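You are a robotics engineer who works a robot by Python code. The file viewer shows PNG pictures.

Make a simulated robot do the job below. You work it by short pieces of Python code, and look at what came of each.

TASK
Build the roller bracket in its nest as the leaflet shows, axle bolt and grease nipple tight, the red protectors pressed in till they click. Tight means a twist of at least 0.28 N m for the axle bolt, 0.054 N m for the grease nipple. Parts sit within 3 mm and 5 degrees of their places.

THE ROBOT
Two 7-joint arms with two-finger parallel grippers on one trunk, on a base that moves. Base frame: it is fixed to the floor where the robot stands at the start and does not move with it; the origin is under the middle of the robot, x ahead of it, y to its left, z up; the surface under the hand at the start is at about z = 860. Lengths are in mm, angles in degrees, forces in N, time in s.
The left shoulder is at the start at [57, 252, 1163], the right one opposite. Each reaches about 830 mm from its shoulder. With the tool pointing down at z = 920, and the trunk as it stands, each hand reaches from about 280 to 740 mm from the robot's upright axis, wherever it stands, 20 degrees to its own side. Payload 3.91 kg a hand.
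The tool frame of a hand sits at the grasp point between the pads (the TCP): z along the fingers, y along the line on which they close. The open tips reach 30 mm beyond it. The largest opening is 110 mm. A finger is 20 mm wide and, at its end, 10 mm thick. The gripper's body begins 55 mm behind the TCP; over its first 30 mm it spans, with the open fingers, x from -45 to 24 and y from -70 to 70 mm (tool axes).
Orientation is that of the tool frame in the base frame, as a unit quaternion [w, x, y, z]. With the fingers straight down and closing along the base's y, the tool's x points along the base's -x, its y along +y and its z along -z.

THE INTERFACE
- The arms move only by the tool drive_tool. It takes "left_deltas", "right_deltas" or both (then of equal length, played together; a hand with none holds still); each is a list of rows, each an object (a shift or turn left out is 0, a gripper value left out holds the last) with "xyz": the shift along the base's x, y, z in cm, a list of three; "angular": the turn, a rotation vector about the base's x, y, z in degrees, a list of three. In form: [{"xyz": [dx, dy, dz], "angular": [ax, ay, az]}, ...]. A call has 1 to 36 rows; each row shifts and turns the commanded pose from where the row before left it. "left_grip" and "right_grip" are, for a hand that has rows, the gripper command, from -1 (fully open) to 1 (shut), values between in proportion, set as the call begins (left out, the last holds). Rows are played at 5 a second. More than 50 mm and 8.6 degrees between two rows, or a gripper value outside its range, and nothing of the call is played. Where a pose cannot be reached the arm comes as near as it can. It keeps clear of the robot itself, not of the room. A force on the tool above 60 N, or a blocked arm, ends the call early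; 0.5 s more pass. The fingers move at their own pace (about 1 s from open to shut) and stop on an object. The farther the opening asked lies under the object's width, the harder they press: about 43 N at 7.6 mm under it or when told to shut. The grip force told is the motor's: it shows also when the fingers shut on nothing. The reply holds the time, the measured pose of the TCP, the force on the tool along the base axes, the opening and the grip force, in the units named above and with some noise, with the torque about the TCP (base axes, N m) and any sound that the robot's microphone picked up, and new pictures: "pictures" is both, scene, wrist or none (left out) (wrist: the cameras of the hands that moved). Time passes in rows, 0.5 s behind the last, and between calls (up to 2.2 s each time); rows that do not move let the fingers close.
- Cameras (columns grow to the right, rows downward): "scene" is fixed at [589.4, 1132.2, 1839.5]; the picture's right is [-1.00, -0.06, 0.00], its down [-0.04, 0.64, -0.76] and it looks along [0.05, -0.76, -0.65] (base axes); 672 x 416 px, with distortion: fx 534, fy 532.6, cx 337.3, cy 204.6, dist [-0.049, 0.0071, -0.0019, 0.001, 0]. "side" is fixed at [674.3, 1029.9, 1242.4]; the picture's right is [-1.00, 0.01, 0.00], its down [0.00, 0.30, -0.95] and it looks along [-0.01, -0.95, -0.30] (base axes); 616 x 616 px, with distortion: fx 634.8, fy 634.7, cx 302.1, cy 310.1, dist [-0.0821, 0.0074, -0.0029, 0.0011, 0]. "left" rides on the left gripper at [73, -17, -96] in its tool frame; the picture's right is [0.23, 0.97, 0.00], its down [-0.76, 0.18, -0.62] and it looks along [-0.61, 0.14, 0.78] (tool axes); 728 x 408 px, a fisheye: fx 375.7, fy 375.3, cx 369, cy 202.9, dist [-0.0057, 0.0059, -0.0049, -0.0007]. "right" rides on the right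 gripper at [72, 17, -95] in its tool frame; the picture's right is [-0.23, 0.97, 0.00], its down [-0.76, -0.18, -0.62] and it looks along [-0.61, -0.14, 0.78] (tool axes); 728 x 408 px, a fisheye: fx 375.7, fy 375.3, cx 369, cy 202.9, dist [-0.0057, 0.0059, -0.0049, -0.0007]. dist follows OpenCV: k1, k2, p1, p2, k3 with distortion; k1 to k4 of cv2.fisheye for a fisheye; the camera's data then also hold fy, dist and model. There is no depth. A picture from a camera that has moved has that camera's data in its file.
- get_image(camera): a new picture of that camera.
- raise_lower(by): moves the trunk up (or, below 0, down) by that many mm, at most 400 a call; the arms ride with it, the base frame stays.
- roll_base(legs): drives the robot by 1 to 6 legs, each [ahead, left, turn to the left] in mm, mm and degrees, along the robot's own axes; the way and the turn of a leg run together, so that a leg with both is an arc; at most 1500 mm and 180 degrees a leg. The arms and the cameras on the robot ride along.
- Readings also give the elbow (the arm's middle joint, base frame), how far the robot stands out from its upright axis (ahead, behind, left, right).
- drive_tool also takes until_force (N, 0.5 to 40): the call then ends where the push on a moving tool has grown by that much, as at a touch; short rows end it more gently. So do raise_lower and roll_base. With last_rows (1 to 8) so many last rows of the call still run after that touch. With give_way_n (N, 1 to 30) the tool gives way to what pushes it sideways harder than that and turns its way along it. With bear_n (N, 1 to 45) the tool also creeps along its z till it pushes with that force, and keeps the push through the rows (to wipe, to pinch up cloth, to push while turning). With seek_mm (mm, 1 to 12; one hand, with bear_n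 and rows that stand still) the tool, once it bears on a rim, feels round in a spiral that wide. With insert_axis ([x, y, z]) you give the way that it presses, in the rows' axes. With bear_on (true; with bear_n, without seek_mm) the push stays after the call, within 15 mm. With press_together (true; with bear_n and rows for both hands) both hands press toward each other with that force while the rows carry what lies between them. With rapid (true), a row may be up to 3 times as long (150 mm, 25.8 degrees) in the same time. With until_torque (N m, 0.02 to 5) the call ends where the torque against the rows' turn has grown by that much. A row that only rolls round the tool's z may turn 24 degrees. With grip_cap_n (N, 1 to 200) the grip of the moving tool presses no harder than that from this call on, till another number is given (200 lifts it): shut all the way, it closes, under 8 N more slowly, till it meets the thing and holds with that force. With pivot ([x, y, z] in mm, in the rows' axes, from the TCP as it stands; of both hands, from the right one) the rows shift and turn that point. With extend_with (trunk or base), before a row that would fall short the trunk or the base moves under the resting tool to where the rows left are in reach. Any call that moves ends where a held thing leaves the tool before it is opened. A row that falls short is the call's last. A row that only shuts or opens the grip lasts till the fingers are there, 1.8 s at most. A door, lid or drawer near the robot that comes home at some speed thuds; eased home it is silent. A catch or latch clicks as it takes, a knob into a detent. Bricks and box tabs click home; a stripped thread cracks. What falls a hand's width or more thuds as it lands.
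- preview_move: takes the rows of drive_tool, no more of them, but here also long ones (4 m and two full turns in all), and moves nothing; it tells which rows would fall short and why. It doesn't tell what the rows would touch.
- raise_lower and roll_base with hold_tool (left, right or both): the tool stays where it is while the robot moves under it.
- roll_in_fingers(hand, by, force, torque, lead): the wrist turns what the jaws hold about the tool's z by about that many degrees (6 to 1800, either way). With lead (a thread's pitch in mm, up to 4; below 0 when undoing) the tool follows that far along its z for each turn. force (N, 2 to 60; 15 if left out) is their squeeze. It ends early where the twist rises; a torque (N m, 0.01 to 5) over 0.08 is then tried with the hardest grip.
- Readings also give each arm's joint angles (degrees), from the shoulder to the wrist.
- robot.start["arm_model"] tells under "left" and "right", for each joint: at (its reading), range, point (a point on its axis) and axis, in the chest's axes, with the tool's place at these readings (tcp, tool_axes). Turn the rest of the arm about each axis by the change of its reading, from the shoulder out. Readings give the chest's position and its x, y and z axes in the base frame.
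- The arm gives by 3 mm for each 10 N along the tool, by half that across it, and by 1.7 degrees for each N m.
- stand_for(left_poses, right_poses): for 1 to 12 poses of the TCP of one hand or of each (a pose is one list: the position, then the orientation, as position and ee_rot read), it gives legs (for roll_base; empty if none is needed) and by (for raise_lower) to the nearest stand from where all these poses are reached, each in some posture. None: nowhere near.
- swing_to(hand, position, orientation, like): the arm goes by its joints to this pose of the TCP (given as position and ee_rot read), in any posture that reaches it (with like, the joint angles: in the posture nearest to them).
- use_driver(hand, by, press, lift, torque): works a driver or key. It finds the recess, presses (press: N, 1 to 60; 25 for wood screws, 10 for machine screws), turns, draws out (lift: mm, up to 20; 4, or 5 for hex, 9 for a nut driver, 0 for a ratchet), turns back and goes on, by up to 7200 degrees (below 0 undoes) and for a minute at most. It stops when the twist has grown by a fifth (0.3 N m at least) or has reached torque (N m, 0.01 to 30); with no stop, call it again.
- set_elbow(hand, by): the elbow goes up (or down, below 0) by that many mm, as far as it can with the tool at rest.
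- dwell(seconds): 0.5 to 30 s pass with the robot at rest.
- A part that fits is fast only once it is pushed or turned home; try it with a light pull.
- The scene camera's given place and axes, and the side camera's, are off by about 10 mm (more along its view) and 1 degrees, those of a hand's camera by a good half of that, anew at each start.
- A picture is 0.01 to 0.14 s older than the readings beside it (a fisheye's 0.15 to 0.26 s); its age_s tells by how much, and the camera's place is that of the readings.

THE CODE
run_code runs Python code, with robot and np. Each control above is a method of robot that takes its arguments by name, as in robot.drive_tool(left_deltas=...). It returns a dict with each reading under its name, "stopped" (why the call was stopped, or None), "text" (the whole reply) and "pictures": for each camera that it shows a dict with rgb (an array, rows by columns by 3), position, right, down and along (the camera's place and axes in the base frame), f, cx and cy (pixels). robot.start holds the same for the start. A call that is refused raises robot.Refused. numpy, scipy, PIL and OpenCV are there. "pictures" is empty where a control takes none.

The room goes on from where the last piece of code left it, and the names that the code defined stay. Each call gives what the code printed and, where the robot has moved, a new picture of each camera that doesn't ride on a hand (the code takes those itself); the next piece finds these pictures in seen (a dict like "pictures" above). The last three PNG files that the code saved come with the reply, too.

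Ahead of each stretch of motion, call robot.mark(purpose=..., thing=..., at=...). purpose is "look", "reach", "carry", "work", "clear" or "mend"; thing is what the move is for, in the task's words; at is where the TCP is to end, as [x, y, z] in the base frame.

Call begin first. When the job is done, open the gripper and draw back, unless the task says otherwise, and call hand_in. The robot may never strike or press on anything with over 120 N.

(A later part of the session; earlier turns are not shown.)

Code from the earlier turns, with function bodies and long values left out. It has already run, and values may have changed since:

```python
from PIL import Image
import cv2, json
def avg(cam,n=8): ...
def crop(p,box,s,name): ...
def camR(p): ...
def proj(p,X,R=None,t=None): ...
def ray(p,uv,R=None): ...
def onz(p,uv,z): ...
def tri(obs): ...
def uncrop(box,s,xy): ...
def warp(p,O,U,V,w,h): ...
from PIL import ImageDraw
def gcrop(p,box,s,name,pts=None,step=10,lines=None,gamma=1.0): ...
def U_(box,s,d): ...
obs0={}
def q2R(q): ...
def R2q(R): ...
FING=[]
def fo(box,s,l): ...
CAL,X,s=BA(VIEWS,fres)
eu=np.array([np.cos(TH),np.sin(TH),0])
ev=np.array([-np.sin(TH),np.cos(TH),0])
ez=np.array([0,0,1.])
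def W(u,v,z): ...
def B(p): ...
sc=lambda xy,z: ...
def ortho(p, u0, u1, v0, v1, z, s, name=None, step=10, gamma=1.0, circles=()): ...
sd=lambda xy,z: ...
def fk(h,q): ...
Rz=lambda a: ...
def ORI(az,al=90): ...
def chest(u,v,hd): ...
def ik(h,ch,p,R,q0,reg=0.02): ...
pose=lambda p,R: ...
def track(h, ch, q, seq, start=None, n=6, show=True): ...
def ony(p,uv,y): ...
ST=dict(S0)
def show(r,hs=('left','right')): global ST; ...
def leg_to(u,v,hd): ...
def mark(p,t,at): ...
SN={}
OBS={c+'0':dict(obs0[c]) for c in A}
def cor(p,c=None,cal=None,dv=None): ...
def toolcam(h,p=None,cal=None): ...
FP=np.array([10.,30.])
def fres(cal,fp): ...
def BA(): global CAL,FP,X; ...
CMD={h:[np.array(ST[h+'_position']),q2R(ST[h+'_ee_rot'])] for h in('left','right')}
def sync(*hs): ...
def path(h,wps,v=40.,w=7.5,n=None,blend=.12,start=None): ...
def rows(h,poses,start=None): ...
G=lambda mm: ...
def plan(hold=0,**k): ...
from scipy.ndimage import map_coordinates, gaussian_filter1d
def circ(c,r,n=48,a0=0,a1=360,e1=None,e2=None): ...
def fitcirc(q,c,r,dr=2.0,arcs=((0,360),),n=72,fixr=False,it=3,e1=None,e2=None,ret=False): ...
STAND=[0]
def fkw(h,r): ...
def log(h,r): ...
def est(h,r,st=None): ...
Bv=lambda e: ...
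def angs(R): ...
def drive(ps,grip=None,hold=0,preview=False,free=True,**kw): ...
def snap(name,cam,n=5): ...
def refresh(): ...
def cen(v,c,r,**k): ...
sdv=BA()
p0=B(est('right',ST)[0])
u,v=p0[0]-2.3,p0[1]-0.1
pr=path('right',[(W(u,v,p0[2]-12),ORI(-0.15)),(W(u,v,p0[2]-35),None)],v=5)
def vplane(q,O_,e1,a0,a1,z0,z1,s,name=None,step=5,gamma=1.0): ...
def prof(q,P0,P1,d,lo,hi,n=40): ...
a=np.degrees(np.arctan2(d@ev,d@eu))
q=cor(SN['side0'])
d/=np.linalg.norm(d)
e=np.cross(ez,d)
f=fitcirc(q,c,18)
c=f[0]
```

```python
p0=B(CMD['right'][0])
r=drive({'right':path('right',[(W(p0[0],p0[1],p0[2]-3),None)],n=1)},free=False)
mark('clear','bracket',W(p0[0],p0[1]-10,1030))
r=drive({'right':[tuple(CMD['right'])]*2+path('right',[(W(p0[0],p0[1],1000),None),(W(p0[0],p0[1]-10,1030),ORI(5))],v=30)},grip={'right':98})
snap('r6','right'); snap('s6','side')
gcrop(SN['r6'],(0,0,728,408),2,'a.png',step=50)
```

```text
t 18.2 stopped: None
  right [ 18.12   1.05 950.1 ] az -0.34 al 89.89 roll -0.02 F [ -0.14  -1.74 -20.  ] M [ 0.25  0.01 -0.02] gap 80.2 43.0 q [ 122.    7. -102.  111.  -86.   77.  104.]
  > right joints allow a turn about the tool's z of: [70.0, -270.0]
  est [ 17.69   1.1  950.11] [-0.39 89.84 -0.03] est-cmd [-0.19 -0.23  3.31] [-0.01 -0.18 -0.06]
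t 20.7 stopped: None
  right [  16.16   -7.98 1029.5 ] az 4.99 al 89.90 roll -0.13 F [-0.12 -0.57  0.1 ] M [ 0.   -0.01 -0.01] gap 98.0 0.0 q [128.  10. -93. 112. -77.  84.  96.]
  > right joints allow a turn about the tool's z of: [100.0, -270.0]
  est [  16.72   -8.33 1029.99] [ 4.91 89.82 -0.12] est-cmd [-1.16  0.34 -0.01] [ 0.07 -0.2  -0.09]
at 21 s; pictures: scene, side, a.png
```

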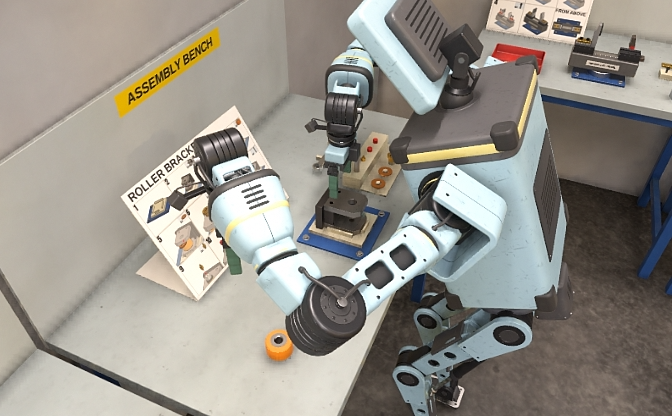

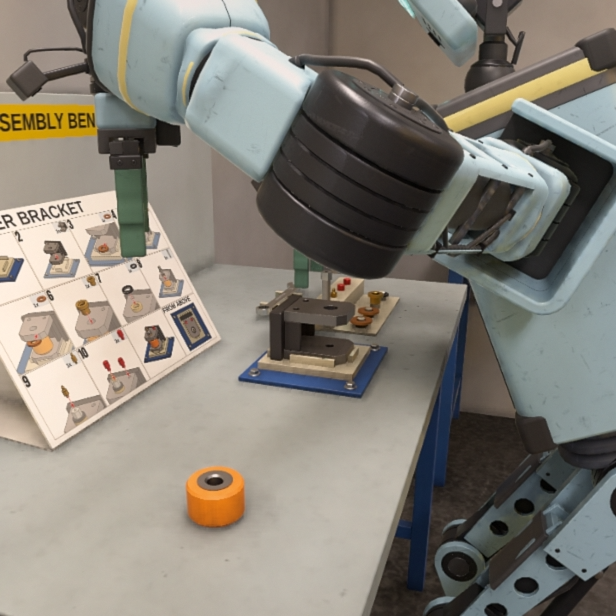

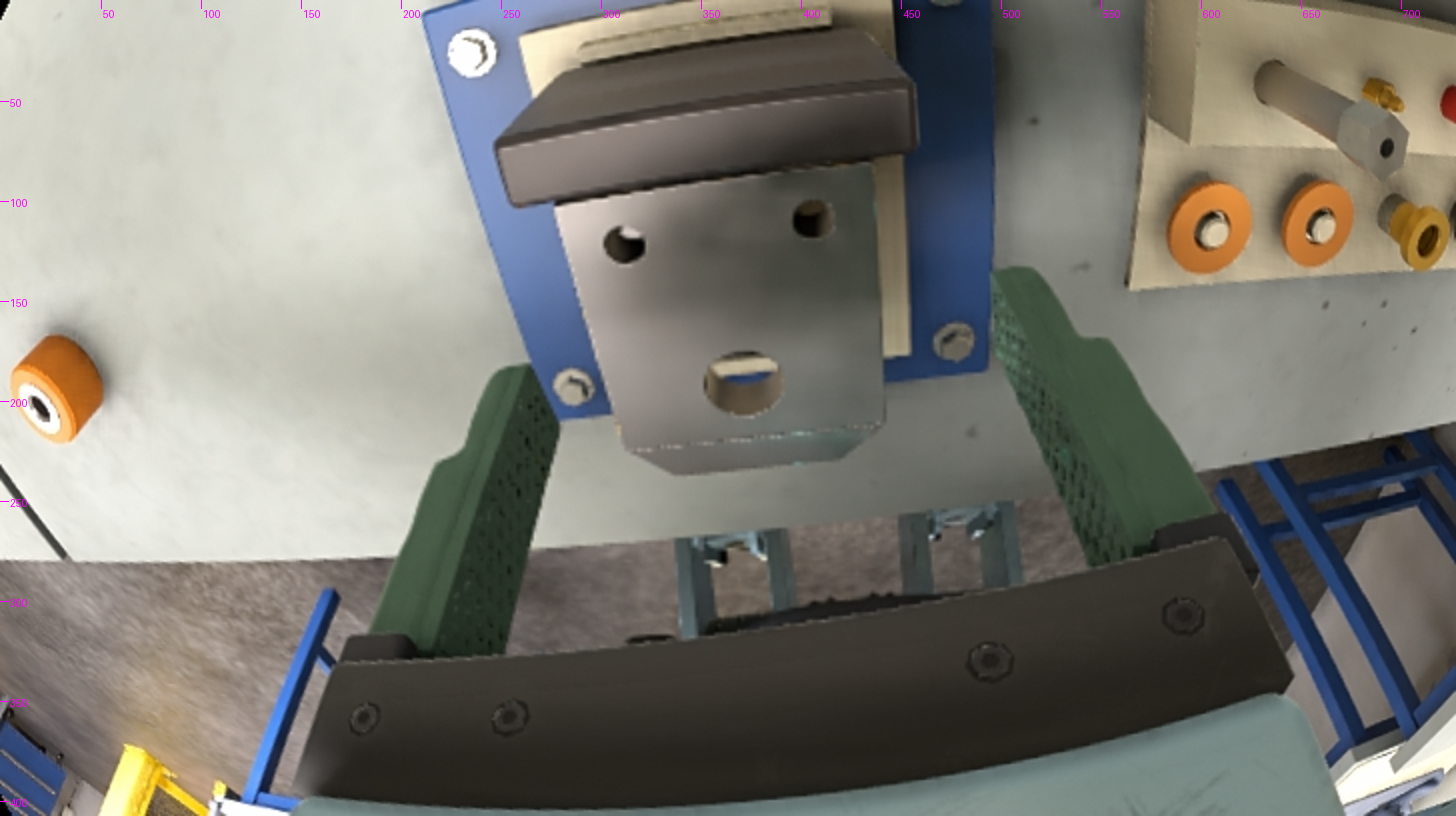

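```python
refresh()
def far(v,c,span=100):
    d=cor(SN[v])['position']-c; a=np.degrees(np.arctan2(d@ev,d@eu)); return [(a+180-span,a+180+span)]
OBS['r5']={};OBS['r6']={};OBS['s6']={}
init=dict(AX=(W(-20.5,1.3,956.5),11.3),PL=(W(27.5,25.3,956.5),5.2),PR=(W(27.5,-22.7,956.5),5.2))
for v,ks in[('r5',('PL','PR')),('r6',('PL','PR','AX'))]:
    for k in ks:
        uv,f=cen(v,*init[k]); print(v,k,B(f[0]),f[1:]); OBS[v][k]=uv
for v,k in[('r5','cu2'),('r6','cu2'),('r6','cu1'),('r4','cu2'),('r4','cu1')]:
    uv,f=cen(v,X[k],21,arcs=far(v,X[k]),fixr=True); print(v,k,B(f[0]),f[1:]); OBS[v][k]=uv
def corner(v,k,win=3):
    q=cor(SN[v]); uv=proj(q,X[k]).astype(np.float32); g=q['f32'][...,0].astype(np.float32)
    c=cv2.cornerSubPix(g,uv.reshape(1,1,2).copy(),(win,win),(-1,-1),(3,40,.01)).ravel(); print(v,k,c-uv); return c.astype(float)
for v,ks in[('r5',('bFL','cFL','tNL','kNL')),('r6',('bFL','cFL','bNR','cNR','tNL','kNL'))]:
    for k in ks: OBS[v][k]=corner(v,k,4)
OBS['r6'].update(U_((0,0),2,dict(bolt=(1387,148),bush=(1428,239),nip=(1399,105),roll=(39,408))))
OBS['s6'].update(U_((230,250),7,dict(AX=(703,401))))
sdv=BA()
for k in('AX','PL','PR','cu1','cu2','bush','blk','bolt','nip','red1','red2','roll','cFL','tNL','kNL','qL'): print(k,B(X[k]),sdv[k])
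gcrop(SN['r6'],(610,15,728,145),10,'a.png')
b=B(X['bolt']); ims=[ortho(cor(SN[v]),b[0]-20,b[0]+20,b[1]-20,b[1]+20,b[2],10) for v in('r6','r1','l1')]
b=B(X['nip']); ims+=[ortho(cor(SN[v]),b[0]-20,b[0]+20,b[1]-20,b[1]+20,905,10) for v in('r6','r1','l1')]
def tile(ims,nc,name):
    w=max(i.width for i in ims); h=max(i.height for i in ims); o=Image.new('RGB',(w*nc,h*((len(ims)+nc-1)//nc)))
    for i,m in enumerate(ims): o.paste(m,(w*(i%nc),h*(i//nc)))
    o.save(name)
tile(ims,3,'b.png')
mark('reach','first copper washer',W(-45,-212,897))
l=leg_to(-585,-20,0); l[2]=0.; print(l)
r=robot.roll_base(legs=[l]); show(r); print(r['robot x, y, heading'],r['chest position'])
STAND[0]=1
for h in('left','right'): log(h,r); CMD[h]=list(est(h,r))
snap('r7','right'); snap('l7','left')
```

```text
r5 PL [ 26.88  25.56 956.5 ] (np.float64(5.311211702503577), 0.11532621099709495)
r5 PR [ 26.55 -22.68 956.5 ] (np.float64(5.20982065958387), 0.13504194894786936)
r6 PL [ 26.6   25.48 956.5 ] (np.float64(5.392884642963544), 0.14150435809416617)
r6 PR [ 26.72 -23.36 956.5 ] (np.float64(5.36119105358072), 0.1599971478040807)
r6 AX [-21.97   1.6  956.5 ] (np.float64(11.418217964271209), 0.16359280580525404)
r5 cu2 [ -27.1  -193.97  877.83] (21, 0.14842682530365536)
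r6 cu2 [ -26.77 -195.28  877.83] (21, 0.11684841573674198)
r6 cu1 [ -26.6  -258.85  877.86] (21, 0.14743069657330565)
r4 cu2 [ -27.37 -194.27  877.83] (21, 0.10247008274033931)
r4 cu1 [ -27.5  -257.29  877.86] (21, 0.11579972597828103)
r5 bFL [ 0.75 -1.7 ]
r5 cFL [ 0.94 -1.37]
r5 tNL [-0.53 -1.62]
r5 kNL [-0.22 -1.66]
r6 bFL [-0.76 -1.16]
r6 cFL [ 0.06 -0.94]
r6 bNR [ 0.05 -0.42]
r6 cNR [-0.42 -0.3 ]
r6 tNL [ 0.61 -1.88]
r6 kNL [ 0.83 -2.42]
rms 0.6249945817244061 [ 9.76 30.01]
scene [-0.4   0.05 -6.49 -0.66  0.06 -0.36] [3.79 4.15 3.05 0.16 0.14 0.12]
side [-2.41 -0.42 -5.37 -0.07  0.6  -0.2 ] [1.43 1.42 1.28 0.07 0.07 0.07]
left [-4.8   2.69 -1.22  0.27  0.1  -0.78] [0.47 0.48 0.68 0.1  0.08 0.07]
right [ -4.86  -7.58 -13.56   0.38  -0.17   0.04] [0.42 0.45 0.55 0.09 0.08 0.07]
AX [-21.01   1.65 958.19] [0.55 0.48 0.86]
PL [ 26.24  25.62 956.5 ] [0.68 0.75 1.33]
PR [ 26.53 -22.81 957.13] [0.86 0.42 1.37]
cu1 [ -27.26 -256.9   877.81] [0.43 0.49 0.7 ]
cu2 [ -27.32 -194.13  877.78] [0.43 0.4  0.71]
bush [ -26.5  -319.71  894.58] [0.52 0.57 0.85]
blk [ -26.58 -382.62  877.06] [0.56 0.67 1.16]
bolt [  43.1  -198.82  963.08] [0.34 0.37 0.69]
nip [  43.31 -253.76  915.5 ] [0.43 0.45 0.81]
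red1 [  43.13 -358.6   909.39] [0.51 0.61 0.93]
red2 [  43.47 -309.05  909.04] [0.49 0.54 0.9 ]
roll [-19.21 412.2  896.57] [0.64 0.7  0.87]
cFL [ 75.76  63.2  878.35] [0.34 0.36 0.74]
tNL [ -61.53 -163.73  864.05] [0.49 0.39 0.78]
kNL [  18.1  -163.79  898.47] [0.42 0.38 0.7 ]
qL [ 265.39 -185.46  860.6 ] [0.46 0.35 0.96]
[-250.43773738825925, 16.42047533420082, 0.0]
t 23.1 stopped: None
  left [-189.96  417.07 1159.5 ] az 30.36 al 90.00 roll 0.00 F [-0.51  0.56 -0.2 ] M [-0.01  0.04  0.01] gap 109.7 0.0 q [ 139.   77.  -86.  108.  106. -115. -115.]
  right [-230.72    9.6  1029.1 ] az 5.11 al 89.89 roll -0.01 F [ 0.7 -0.5 -0.1] M [-0.02  0.02  0.02] gap 98.0 0.1 q [128.  10. -93. 112. -77.  84.  97.]
[84.3, 260.6, -18.6] [119.4, 247.9, 1172.3]
at 23 s; pictures: scene, side, a.png, b.png
```

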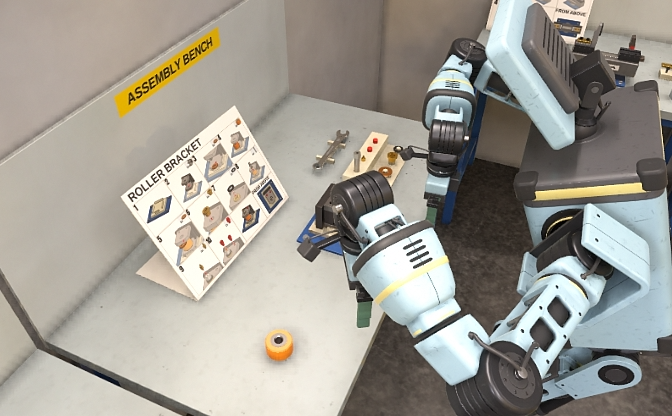

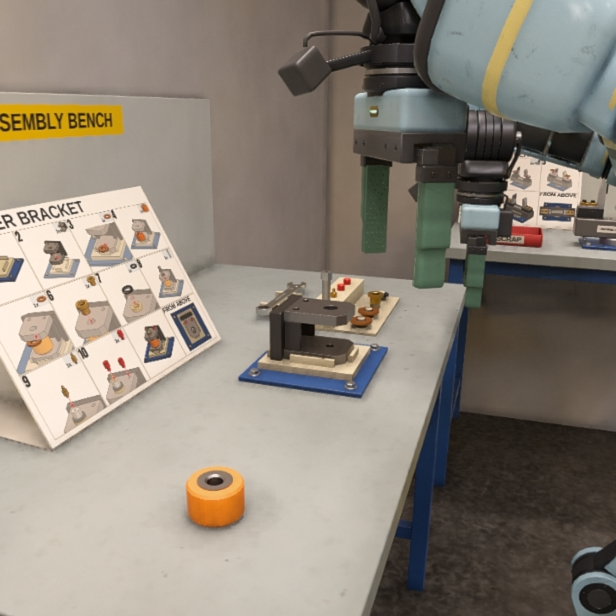

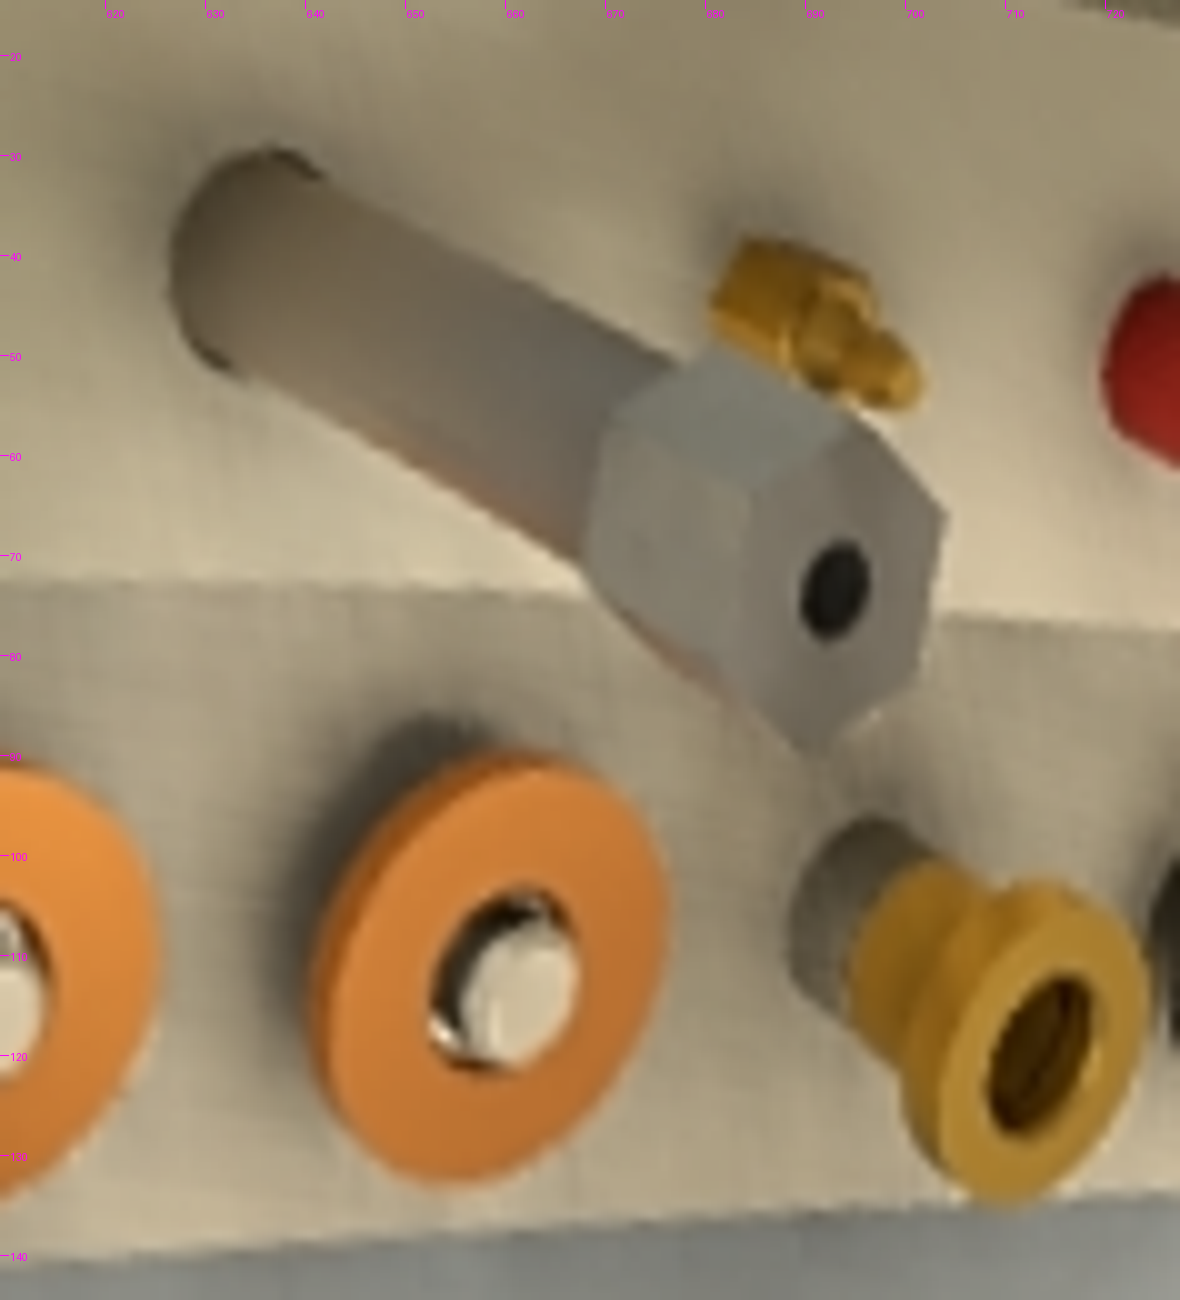

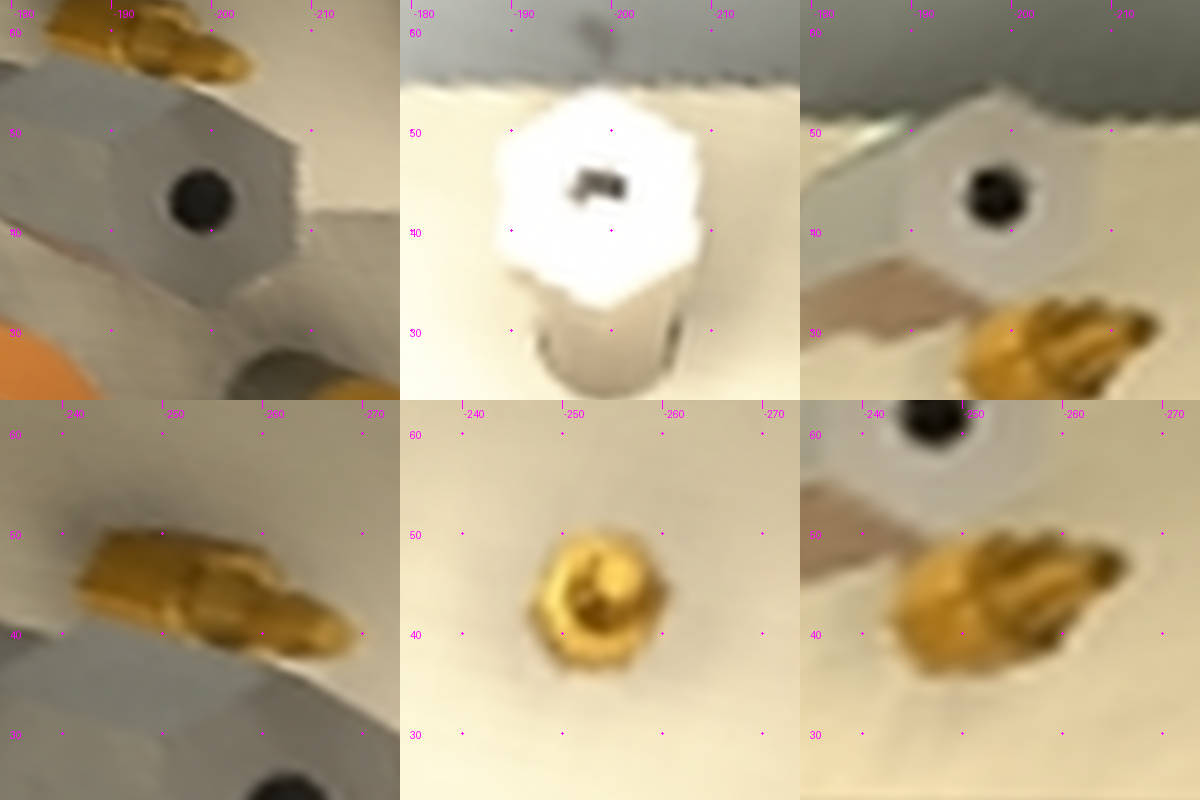

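```python
AX=W(-21.3,1.5,0); ZL=894.4; ZU=941.2; ZT=957.2; ZTAB=860.5
def dirv(az): return np.cos(np.radians(az))*eu+np.sin(np.radians(az))*ev
def lean(c,az,al,ahead,zc):
    """TCP pose with the fingers' lower corner 'ahead' past the centre c, at height zc"""
    R=ORI(az,al); return (c*[1,1,0]+dirv(az)*ahead+ez*zc-R@np.array([-10,0,30.]),R)
gw=lean(X['cu2'],35,22,4,872.3); gr=lean(X['roll'],5,21.5,5,ZTAB+2.5)
iw=lean(AX,42,22,4,ZL+1); ir=lean(AX,-28,21.5,5,ZL+4+2.5)
up=lambda P,z,b=0,az=0:(P[0]+ez*z-dirv(az)*b,P[1])
print(B(gw[0]),B(gr[0]),B(iw[0]),B(ir[0]))
pr=path('right',[(W(-110,-190,975),ORI(30,35)),up(gw,28)],v=35,w=7)
pl=path('left',[(W(-120,410,990),ORI(10,32)),up(gr,30,35,5)],v=35,w=7,n=len(pr))
def sim(h,poses,q=None,every=1):
    ch=(np.array(ST['chest position']),np.array(ST['chest axes']).T); q=np.array(ST[h+'_joint angles']) if q is None else q
    for i,(p,R) in enumerate(poses):
        q,e,el=ik(h,ch,p,R,q)
        if i%every==0 or i==len(poses)-1: print(np.round(B(p)),np.round(q),round(e,1),np.round(el))
pr2=pr+[gw,up(gw,25)]+path('right',[up(iw,5,70,42),iw],start=up(gw,25))
pl2=pl+[gr,up(gr,45)]+path('left',[up(ir,5,90,-28),ir],start=up(gr,45))
sim('right',pr2,every=2); sim('left',pl2,every=2)
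drive({'right':pr2},preview=True); drive({'left':pl2},preview=True); drive({'right':pr,'left':pl},preview=True)
```

```text
[ -43.76 -205.65  892.81] [-38.39 410.52 883.3 ] [-36.21 -11.93 915.91] [-38.29  10.54 921.2 ]
[-225.    0. 1027.] [129.  12. -94. 115. -80.  83.  96.] 0.0 [-199. -308. 1246.]
[-201.  -40. 1016.] [129.  21. -97. 124. -93.  79.  94.] 0.0 [-208. -360. 1244.]
[-173.  -86. 1003.] [ 128.   32. -102.  133. -111.   74.   90.] 0.0 [-229. -421. 1230.]
[-146. -131.  991.] [ 125.   45. -107.  139. -131.   67.   84.] 0.0 [-265. -484. 1203.]
[-117. -174.  977.] [ 119.   57. -111.  139. -152.   53.   77.] 0.0 [-316. -536. 1171.]
[ -75. -198.  946.] [  78.   63.  -75.  129. -161.   39.   57.] 0.1 [-371. -554. 1066.]
[ -44. -206.  921.] [  61.   58.  -58.  119. -161.   28.   45.] 0.0 [-388. -540. 1015.]
[ -44. -206.  918.] [  56.   56.  -53.  119. -158.   28.   39.] 0.0 [-395. -535. 1001.]
[ -56. -166.  919.] [  56.   52.  -54.  121. -161.   33.   39.] 0.0 [-384. -517.  982.]
[-76. -99. 920.] [  50.   39.  -49.  123. -161.   42.   29.] 0.0 [-380. -462.  928.]
[-67. -40. 919.] [  48.   25.  -45.  118. -161.   48.   18.] 0.0 [-373. -391.  889.]
[-36. -12. 916.] [  53.   19.  -47.  109. -161.   46.   17.] 0.0 [-348. -361.  892.]
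[-187.  417. 1152.] [ 143.   78.  -90.  110.  104. -112. -116.] 0.0 [-439.  551. 1211.]
[-172.  416. 1117.] [ 140.   83.  -92.  119.   93. -100. -119.] 0.0 [-461.  558. 1195.]
[-156.  414. 1079.] [ 136.   88.  -96.  128.   78.  -86. -119.] 0.0 [-487.  564. 1176.]
[-141.  412. 1040.] [ 130.   93. -102.  135.   58.  -71. -117.] 0.0 [-510.  566. 1162.]
[-123.  410. 1000.] [ 123.   94. -110.  136.   30.  -57. -106.] 0.0 [-518.  566. 1155.]
[-95. 409. 949.] [ 115.   88. -118.  129.   -1.  -47.  -85.] 0.0 [-488.  564. 1151.]
[-73. 407. 913.] [ 109.   82. -120.  121.  -19.  -45.  -70.] 0.0 [-455.  558. 1142.]
[-38. 411. 928.] [ 111.   79. -119.  117.  -13.  -43.  -73.] 0.0 [-435.  553. 1146.]
[-48. 367. 928.] [ 111.   77. -119.  121.  -14.  -46.  -73.] 0.0 [-423.  550. 1144.]
[-64. 295. 928.] [ 109.   71. -119.  127.  -15.  -51.  -74.] 0.0 [-395.  539. 1139.]
[-80. 224. 927.] [ 108.   64. -119.  131.  -16.  -56.  -76.] 0.0 [-356.  519. 1131.]
[-96. 152. 927.] [ 106.   54. -118.  133.  -15.  -61.  -77.] 0.0 [-313.  487. 1120.]
[-107.   82.  926.] [ 105.   44. -117.  132.  -13.  -64.  -78.] 0.0 [-272.  445. 1110.]
[-77.  31. 924.] [ 105.   35. -114.  123.   -9.  -61.  -79.] 0.0 [-241.  401. 1108.]
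[-38.  11. 921.] [ 106.   30. -113.  115.   -6.  -57.  -78.] 0.0 [-227.  376. 1110.]
23 rows: every row is in reach
29 rows: left hand would fall short: row 27, 28, 29 (row 27: the arm would meet the other arm; short by 9.0 mm and 0.0 degrees; another posture of the arm reaches the last pose; with extend_with the robot looks for a place from which the rows are in reach)
13 rows: every row is in reach
at 23 s; pictures: scene, side
```

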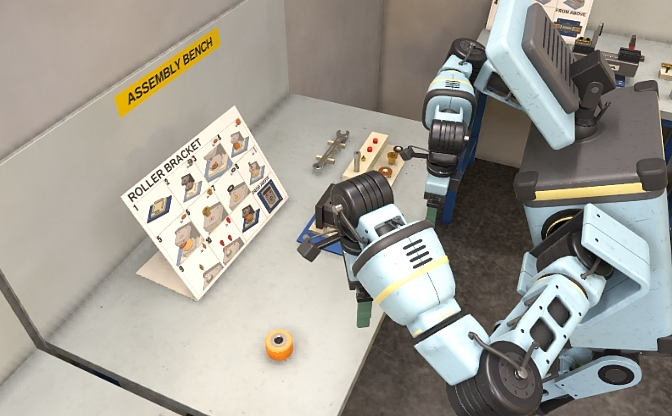

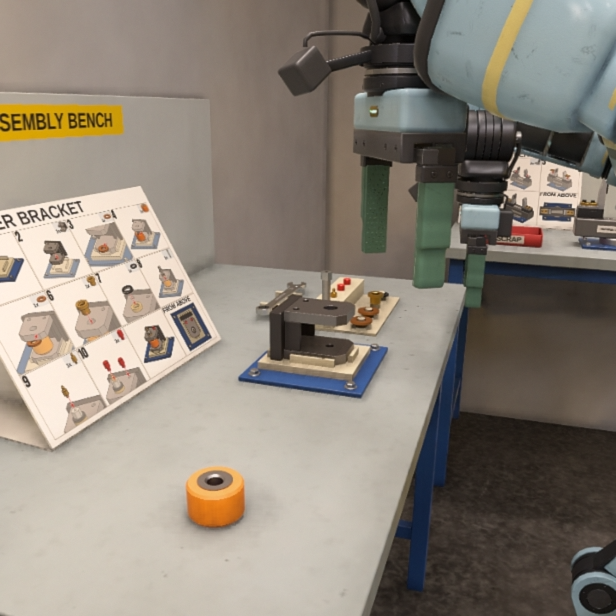

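```python
mark('reach','first copper washer',gw[0])
r=drive({'right':pr,'left':pl},grip={'right':54,'left':76})
print(B(r['right_elbow']),B(r['left_elbow']),r['chest position'])
snap('r8','right'); snap('l8','left'); snap('s8','side'); snap('c8','scene')
def allpts(v): return proj(cor(SN[v]),np.array([X[k] for k in X if k not in('H','hL','hR','qL','qR','pR','H4','L4','hL4','qR4')]))
gcrop(SN['r8'],(0,0,728,408),2,'a.png',step=50,pts=allpts('r8')); gcrop(SN['l8'],(0,0,728,408),2,'b.png',step=50,pts=allpts('l8'))
```

```text
t 27.0 stopped: None
  right [ -43.55 -204.11  918.2 ] az 35.10 al 22.26 roll 0.15 F [-0.19 -0.07  0.3 ] M [ 0.01  0.   -0.03] gap 54.5 0.1 q [  64.   59.  -63.  119. -164.   28.   49.]
  left [-69.99 408.67 911.7 ] az 5.24 al 21.78 roll -0.17 F [-0.25 -0.19 -0.1 ] M [ 0.01 -0.01  0.01] gap 76.0 0.0 q [ 102.   82. -112.  121.  -17.  -45.  -72.]
  > left joints allow a turn about the tool's z of: [110.0, -250.0]
  > right joints allow a turn about the tool's z of: [210.0, -220.0]
  est [ -44.24 -204.78  919.48] [35.09 22.17  0.15] est-cmd [-0.47  0.87 -1.33] [-0.19  0.13  0.09]
  est [-70.29 408.31 912.56] [ 5.25 21.69 -0.11] est-cmd [ 2.96  0.84 -0.73] [0.15 0.16 0.25]
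[-384.66 -542.81 1023.7 ] [-454.56  558.32 1137.6 ] [119.0, 248.1, 1172.1]
at 27 s; pictures: scene, side, a.png, b.png
```

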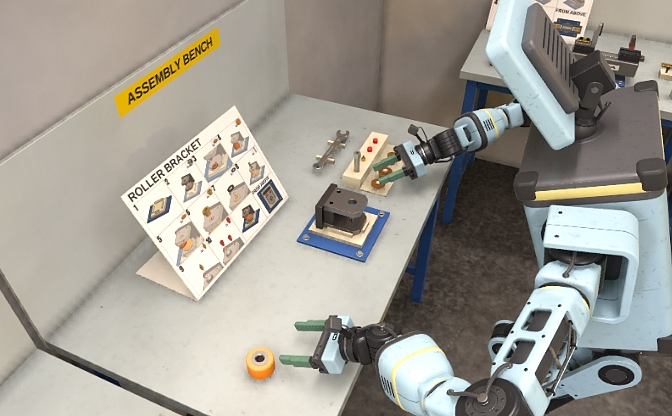

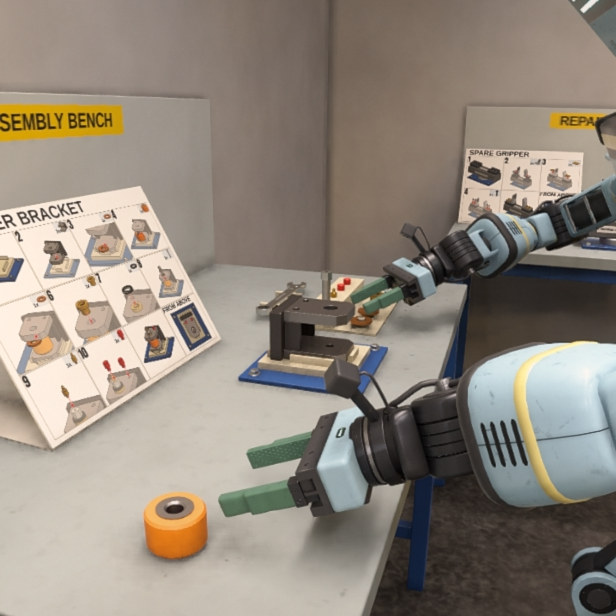

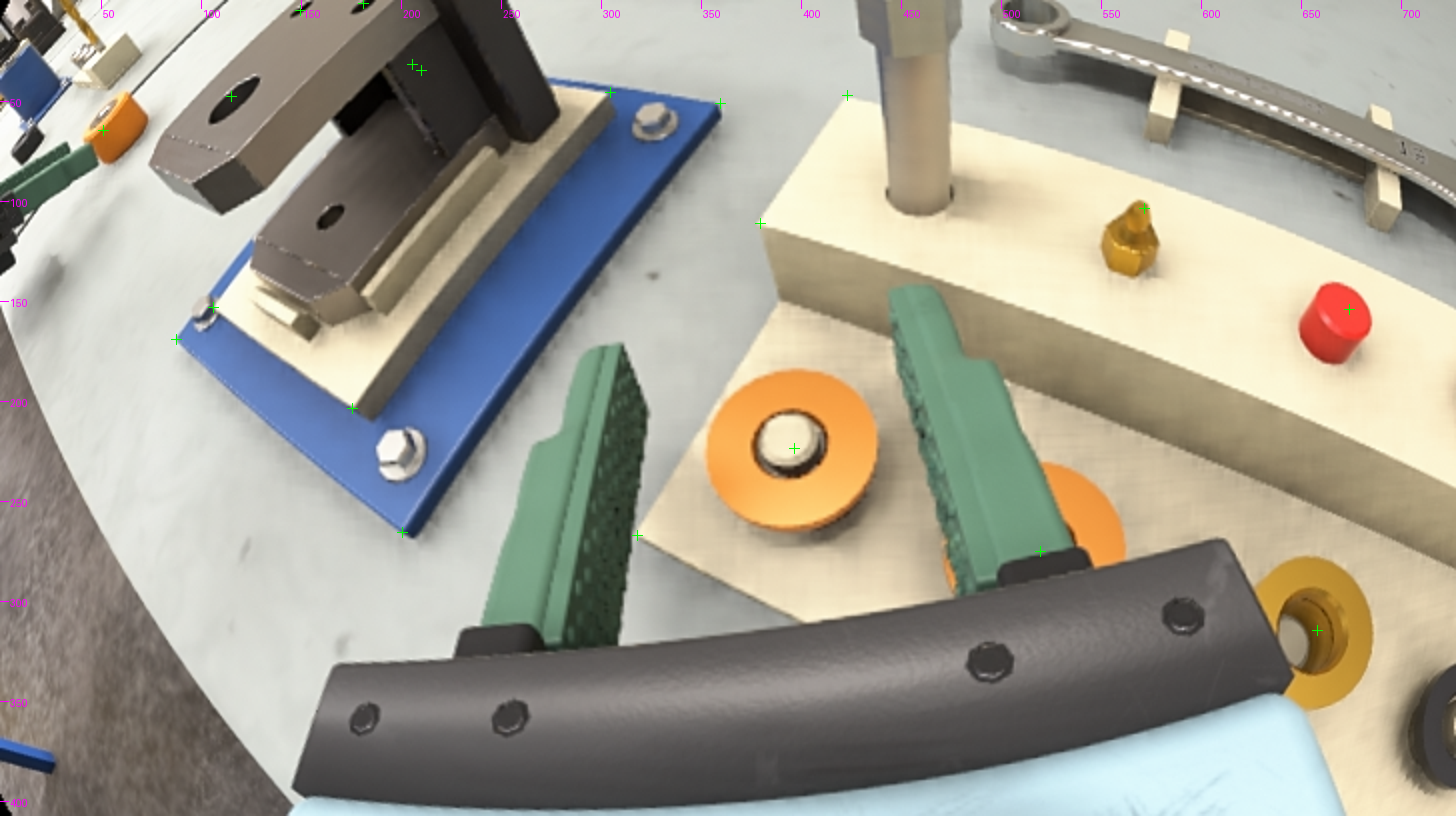

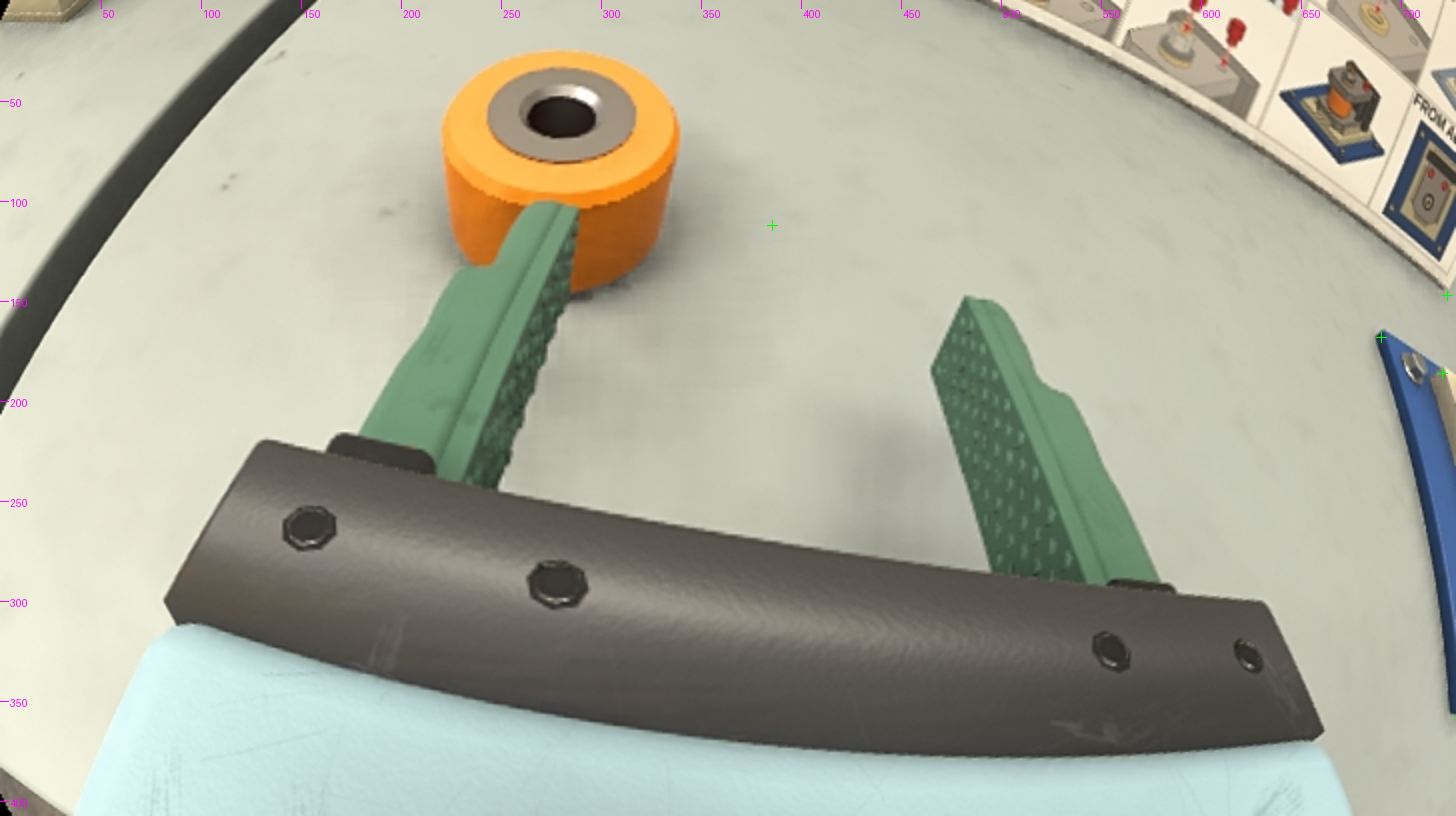

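```python
print(r['text'][-400:])
refresh()
for v in('r8','l8','s8','c8'): OBS[v]={}
c0=onz(cor(SN['l8']),(281,57),896.6); print(B(c0))
for v in('l8','s8','c8'):
    uv,f=cen(v,c0,18,dr=3.5); print(v,B(f[0]),f[1:]); OBS[v]['roll2']=uv
uv,f=cen('r8',X['cu2'],21,arcs=far('r8',X['cu2'],120)); print(B(f[0]),f[1:]); OBS['r8']['cu2']=uv
uv,f=cen('r8',AX+ez*ZT,11.3,dr=3); print(B(f[0]),f[1:]); OBS['r8']['AX']=uv
uv,f=cen('r8',AX+ez*ZL,6,dr=3); print(B(f[0]),f[1:]); OBS['r8']['LH']=uv; OBS['s6']['LH']=uncrop((230,250),7,(696,670))
gcrop(SN['r8'],(70,0,400,280),5,'a.png',pts=allpts('r8')); gcrop(SN['r8'],(400,0,728,370),4,'b.png',pts=allpts('r8'))
gcrop(SN['s8'],(205,400,385,530),8,'c.png',pts=proj(cor(SN['s8']),[SN['l8']['tcp']+SN['l8']['R']@[a,b,30] for a in(-10,10) for b in(-48,-38,38)]))
```

```text
-296.8, 1023.7]
left joints allow a turn about the tool's z of: [110.0, -250.0]
right joints allow a turn about the tool's z of: [210.0, -220.0]
trunk travel left (down, up): [-425.0, 89.0]
robot x, y, heading: [84.1, 260.7, -18.6]
stands out: [581.0, 280.0, 647.0, 598.0]
chest position: [119.0, 248.1, 1172.1]
chest axes: [[0.865, -0.292, -0.4081], [0.3198, 0.9475, 0.0], [0.3867, -0.1305, 0.9129]]
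[ -1.55 466.94 896.6 ]
l8 [ -0.65 467.49 896.6 ] (np.float64(18.460777380913026), 0.17363267978160835)
s8 [ -4.31 467.38 896.6 ] (np.float64(18.377809386582573), 0.1728454346115651)
c8 [ -4.43 466.86 896.6 ] (np.float64(17.04246640624151), 0.22277460883858602)
[ -26.79 -192.67  877.78] (np.float64(20.9146243755564), 0.09968629002944418)
[-21.67  -0.38 957.2 ] (np.float64(10.937563563854727), 0.27682340998083)
[-21.53   1.11 894.4 ] (np.float64(6.302308420682326), 0.20503160729488856)
at 27 s; pictures: a.png, b.png, c.png
```

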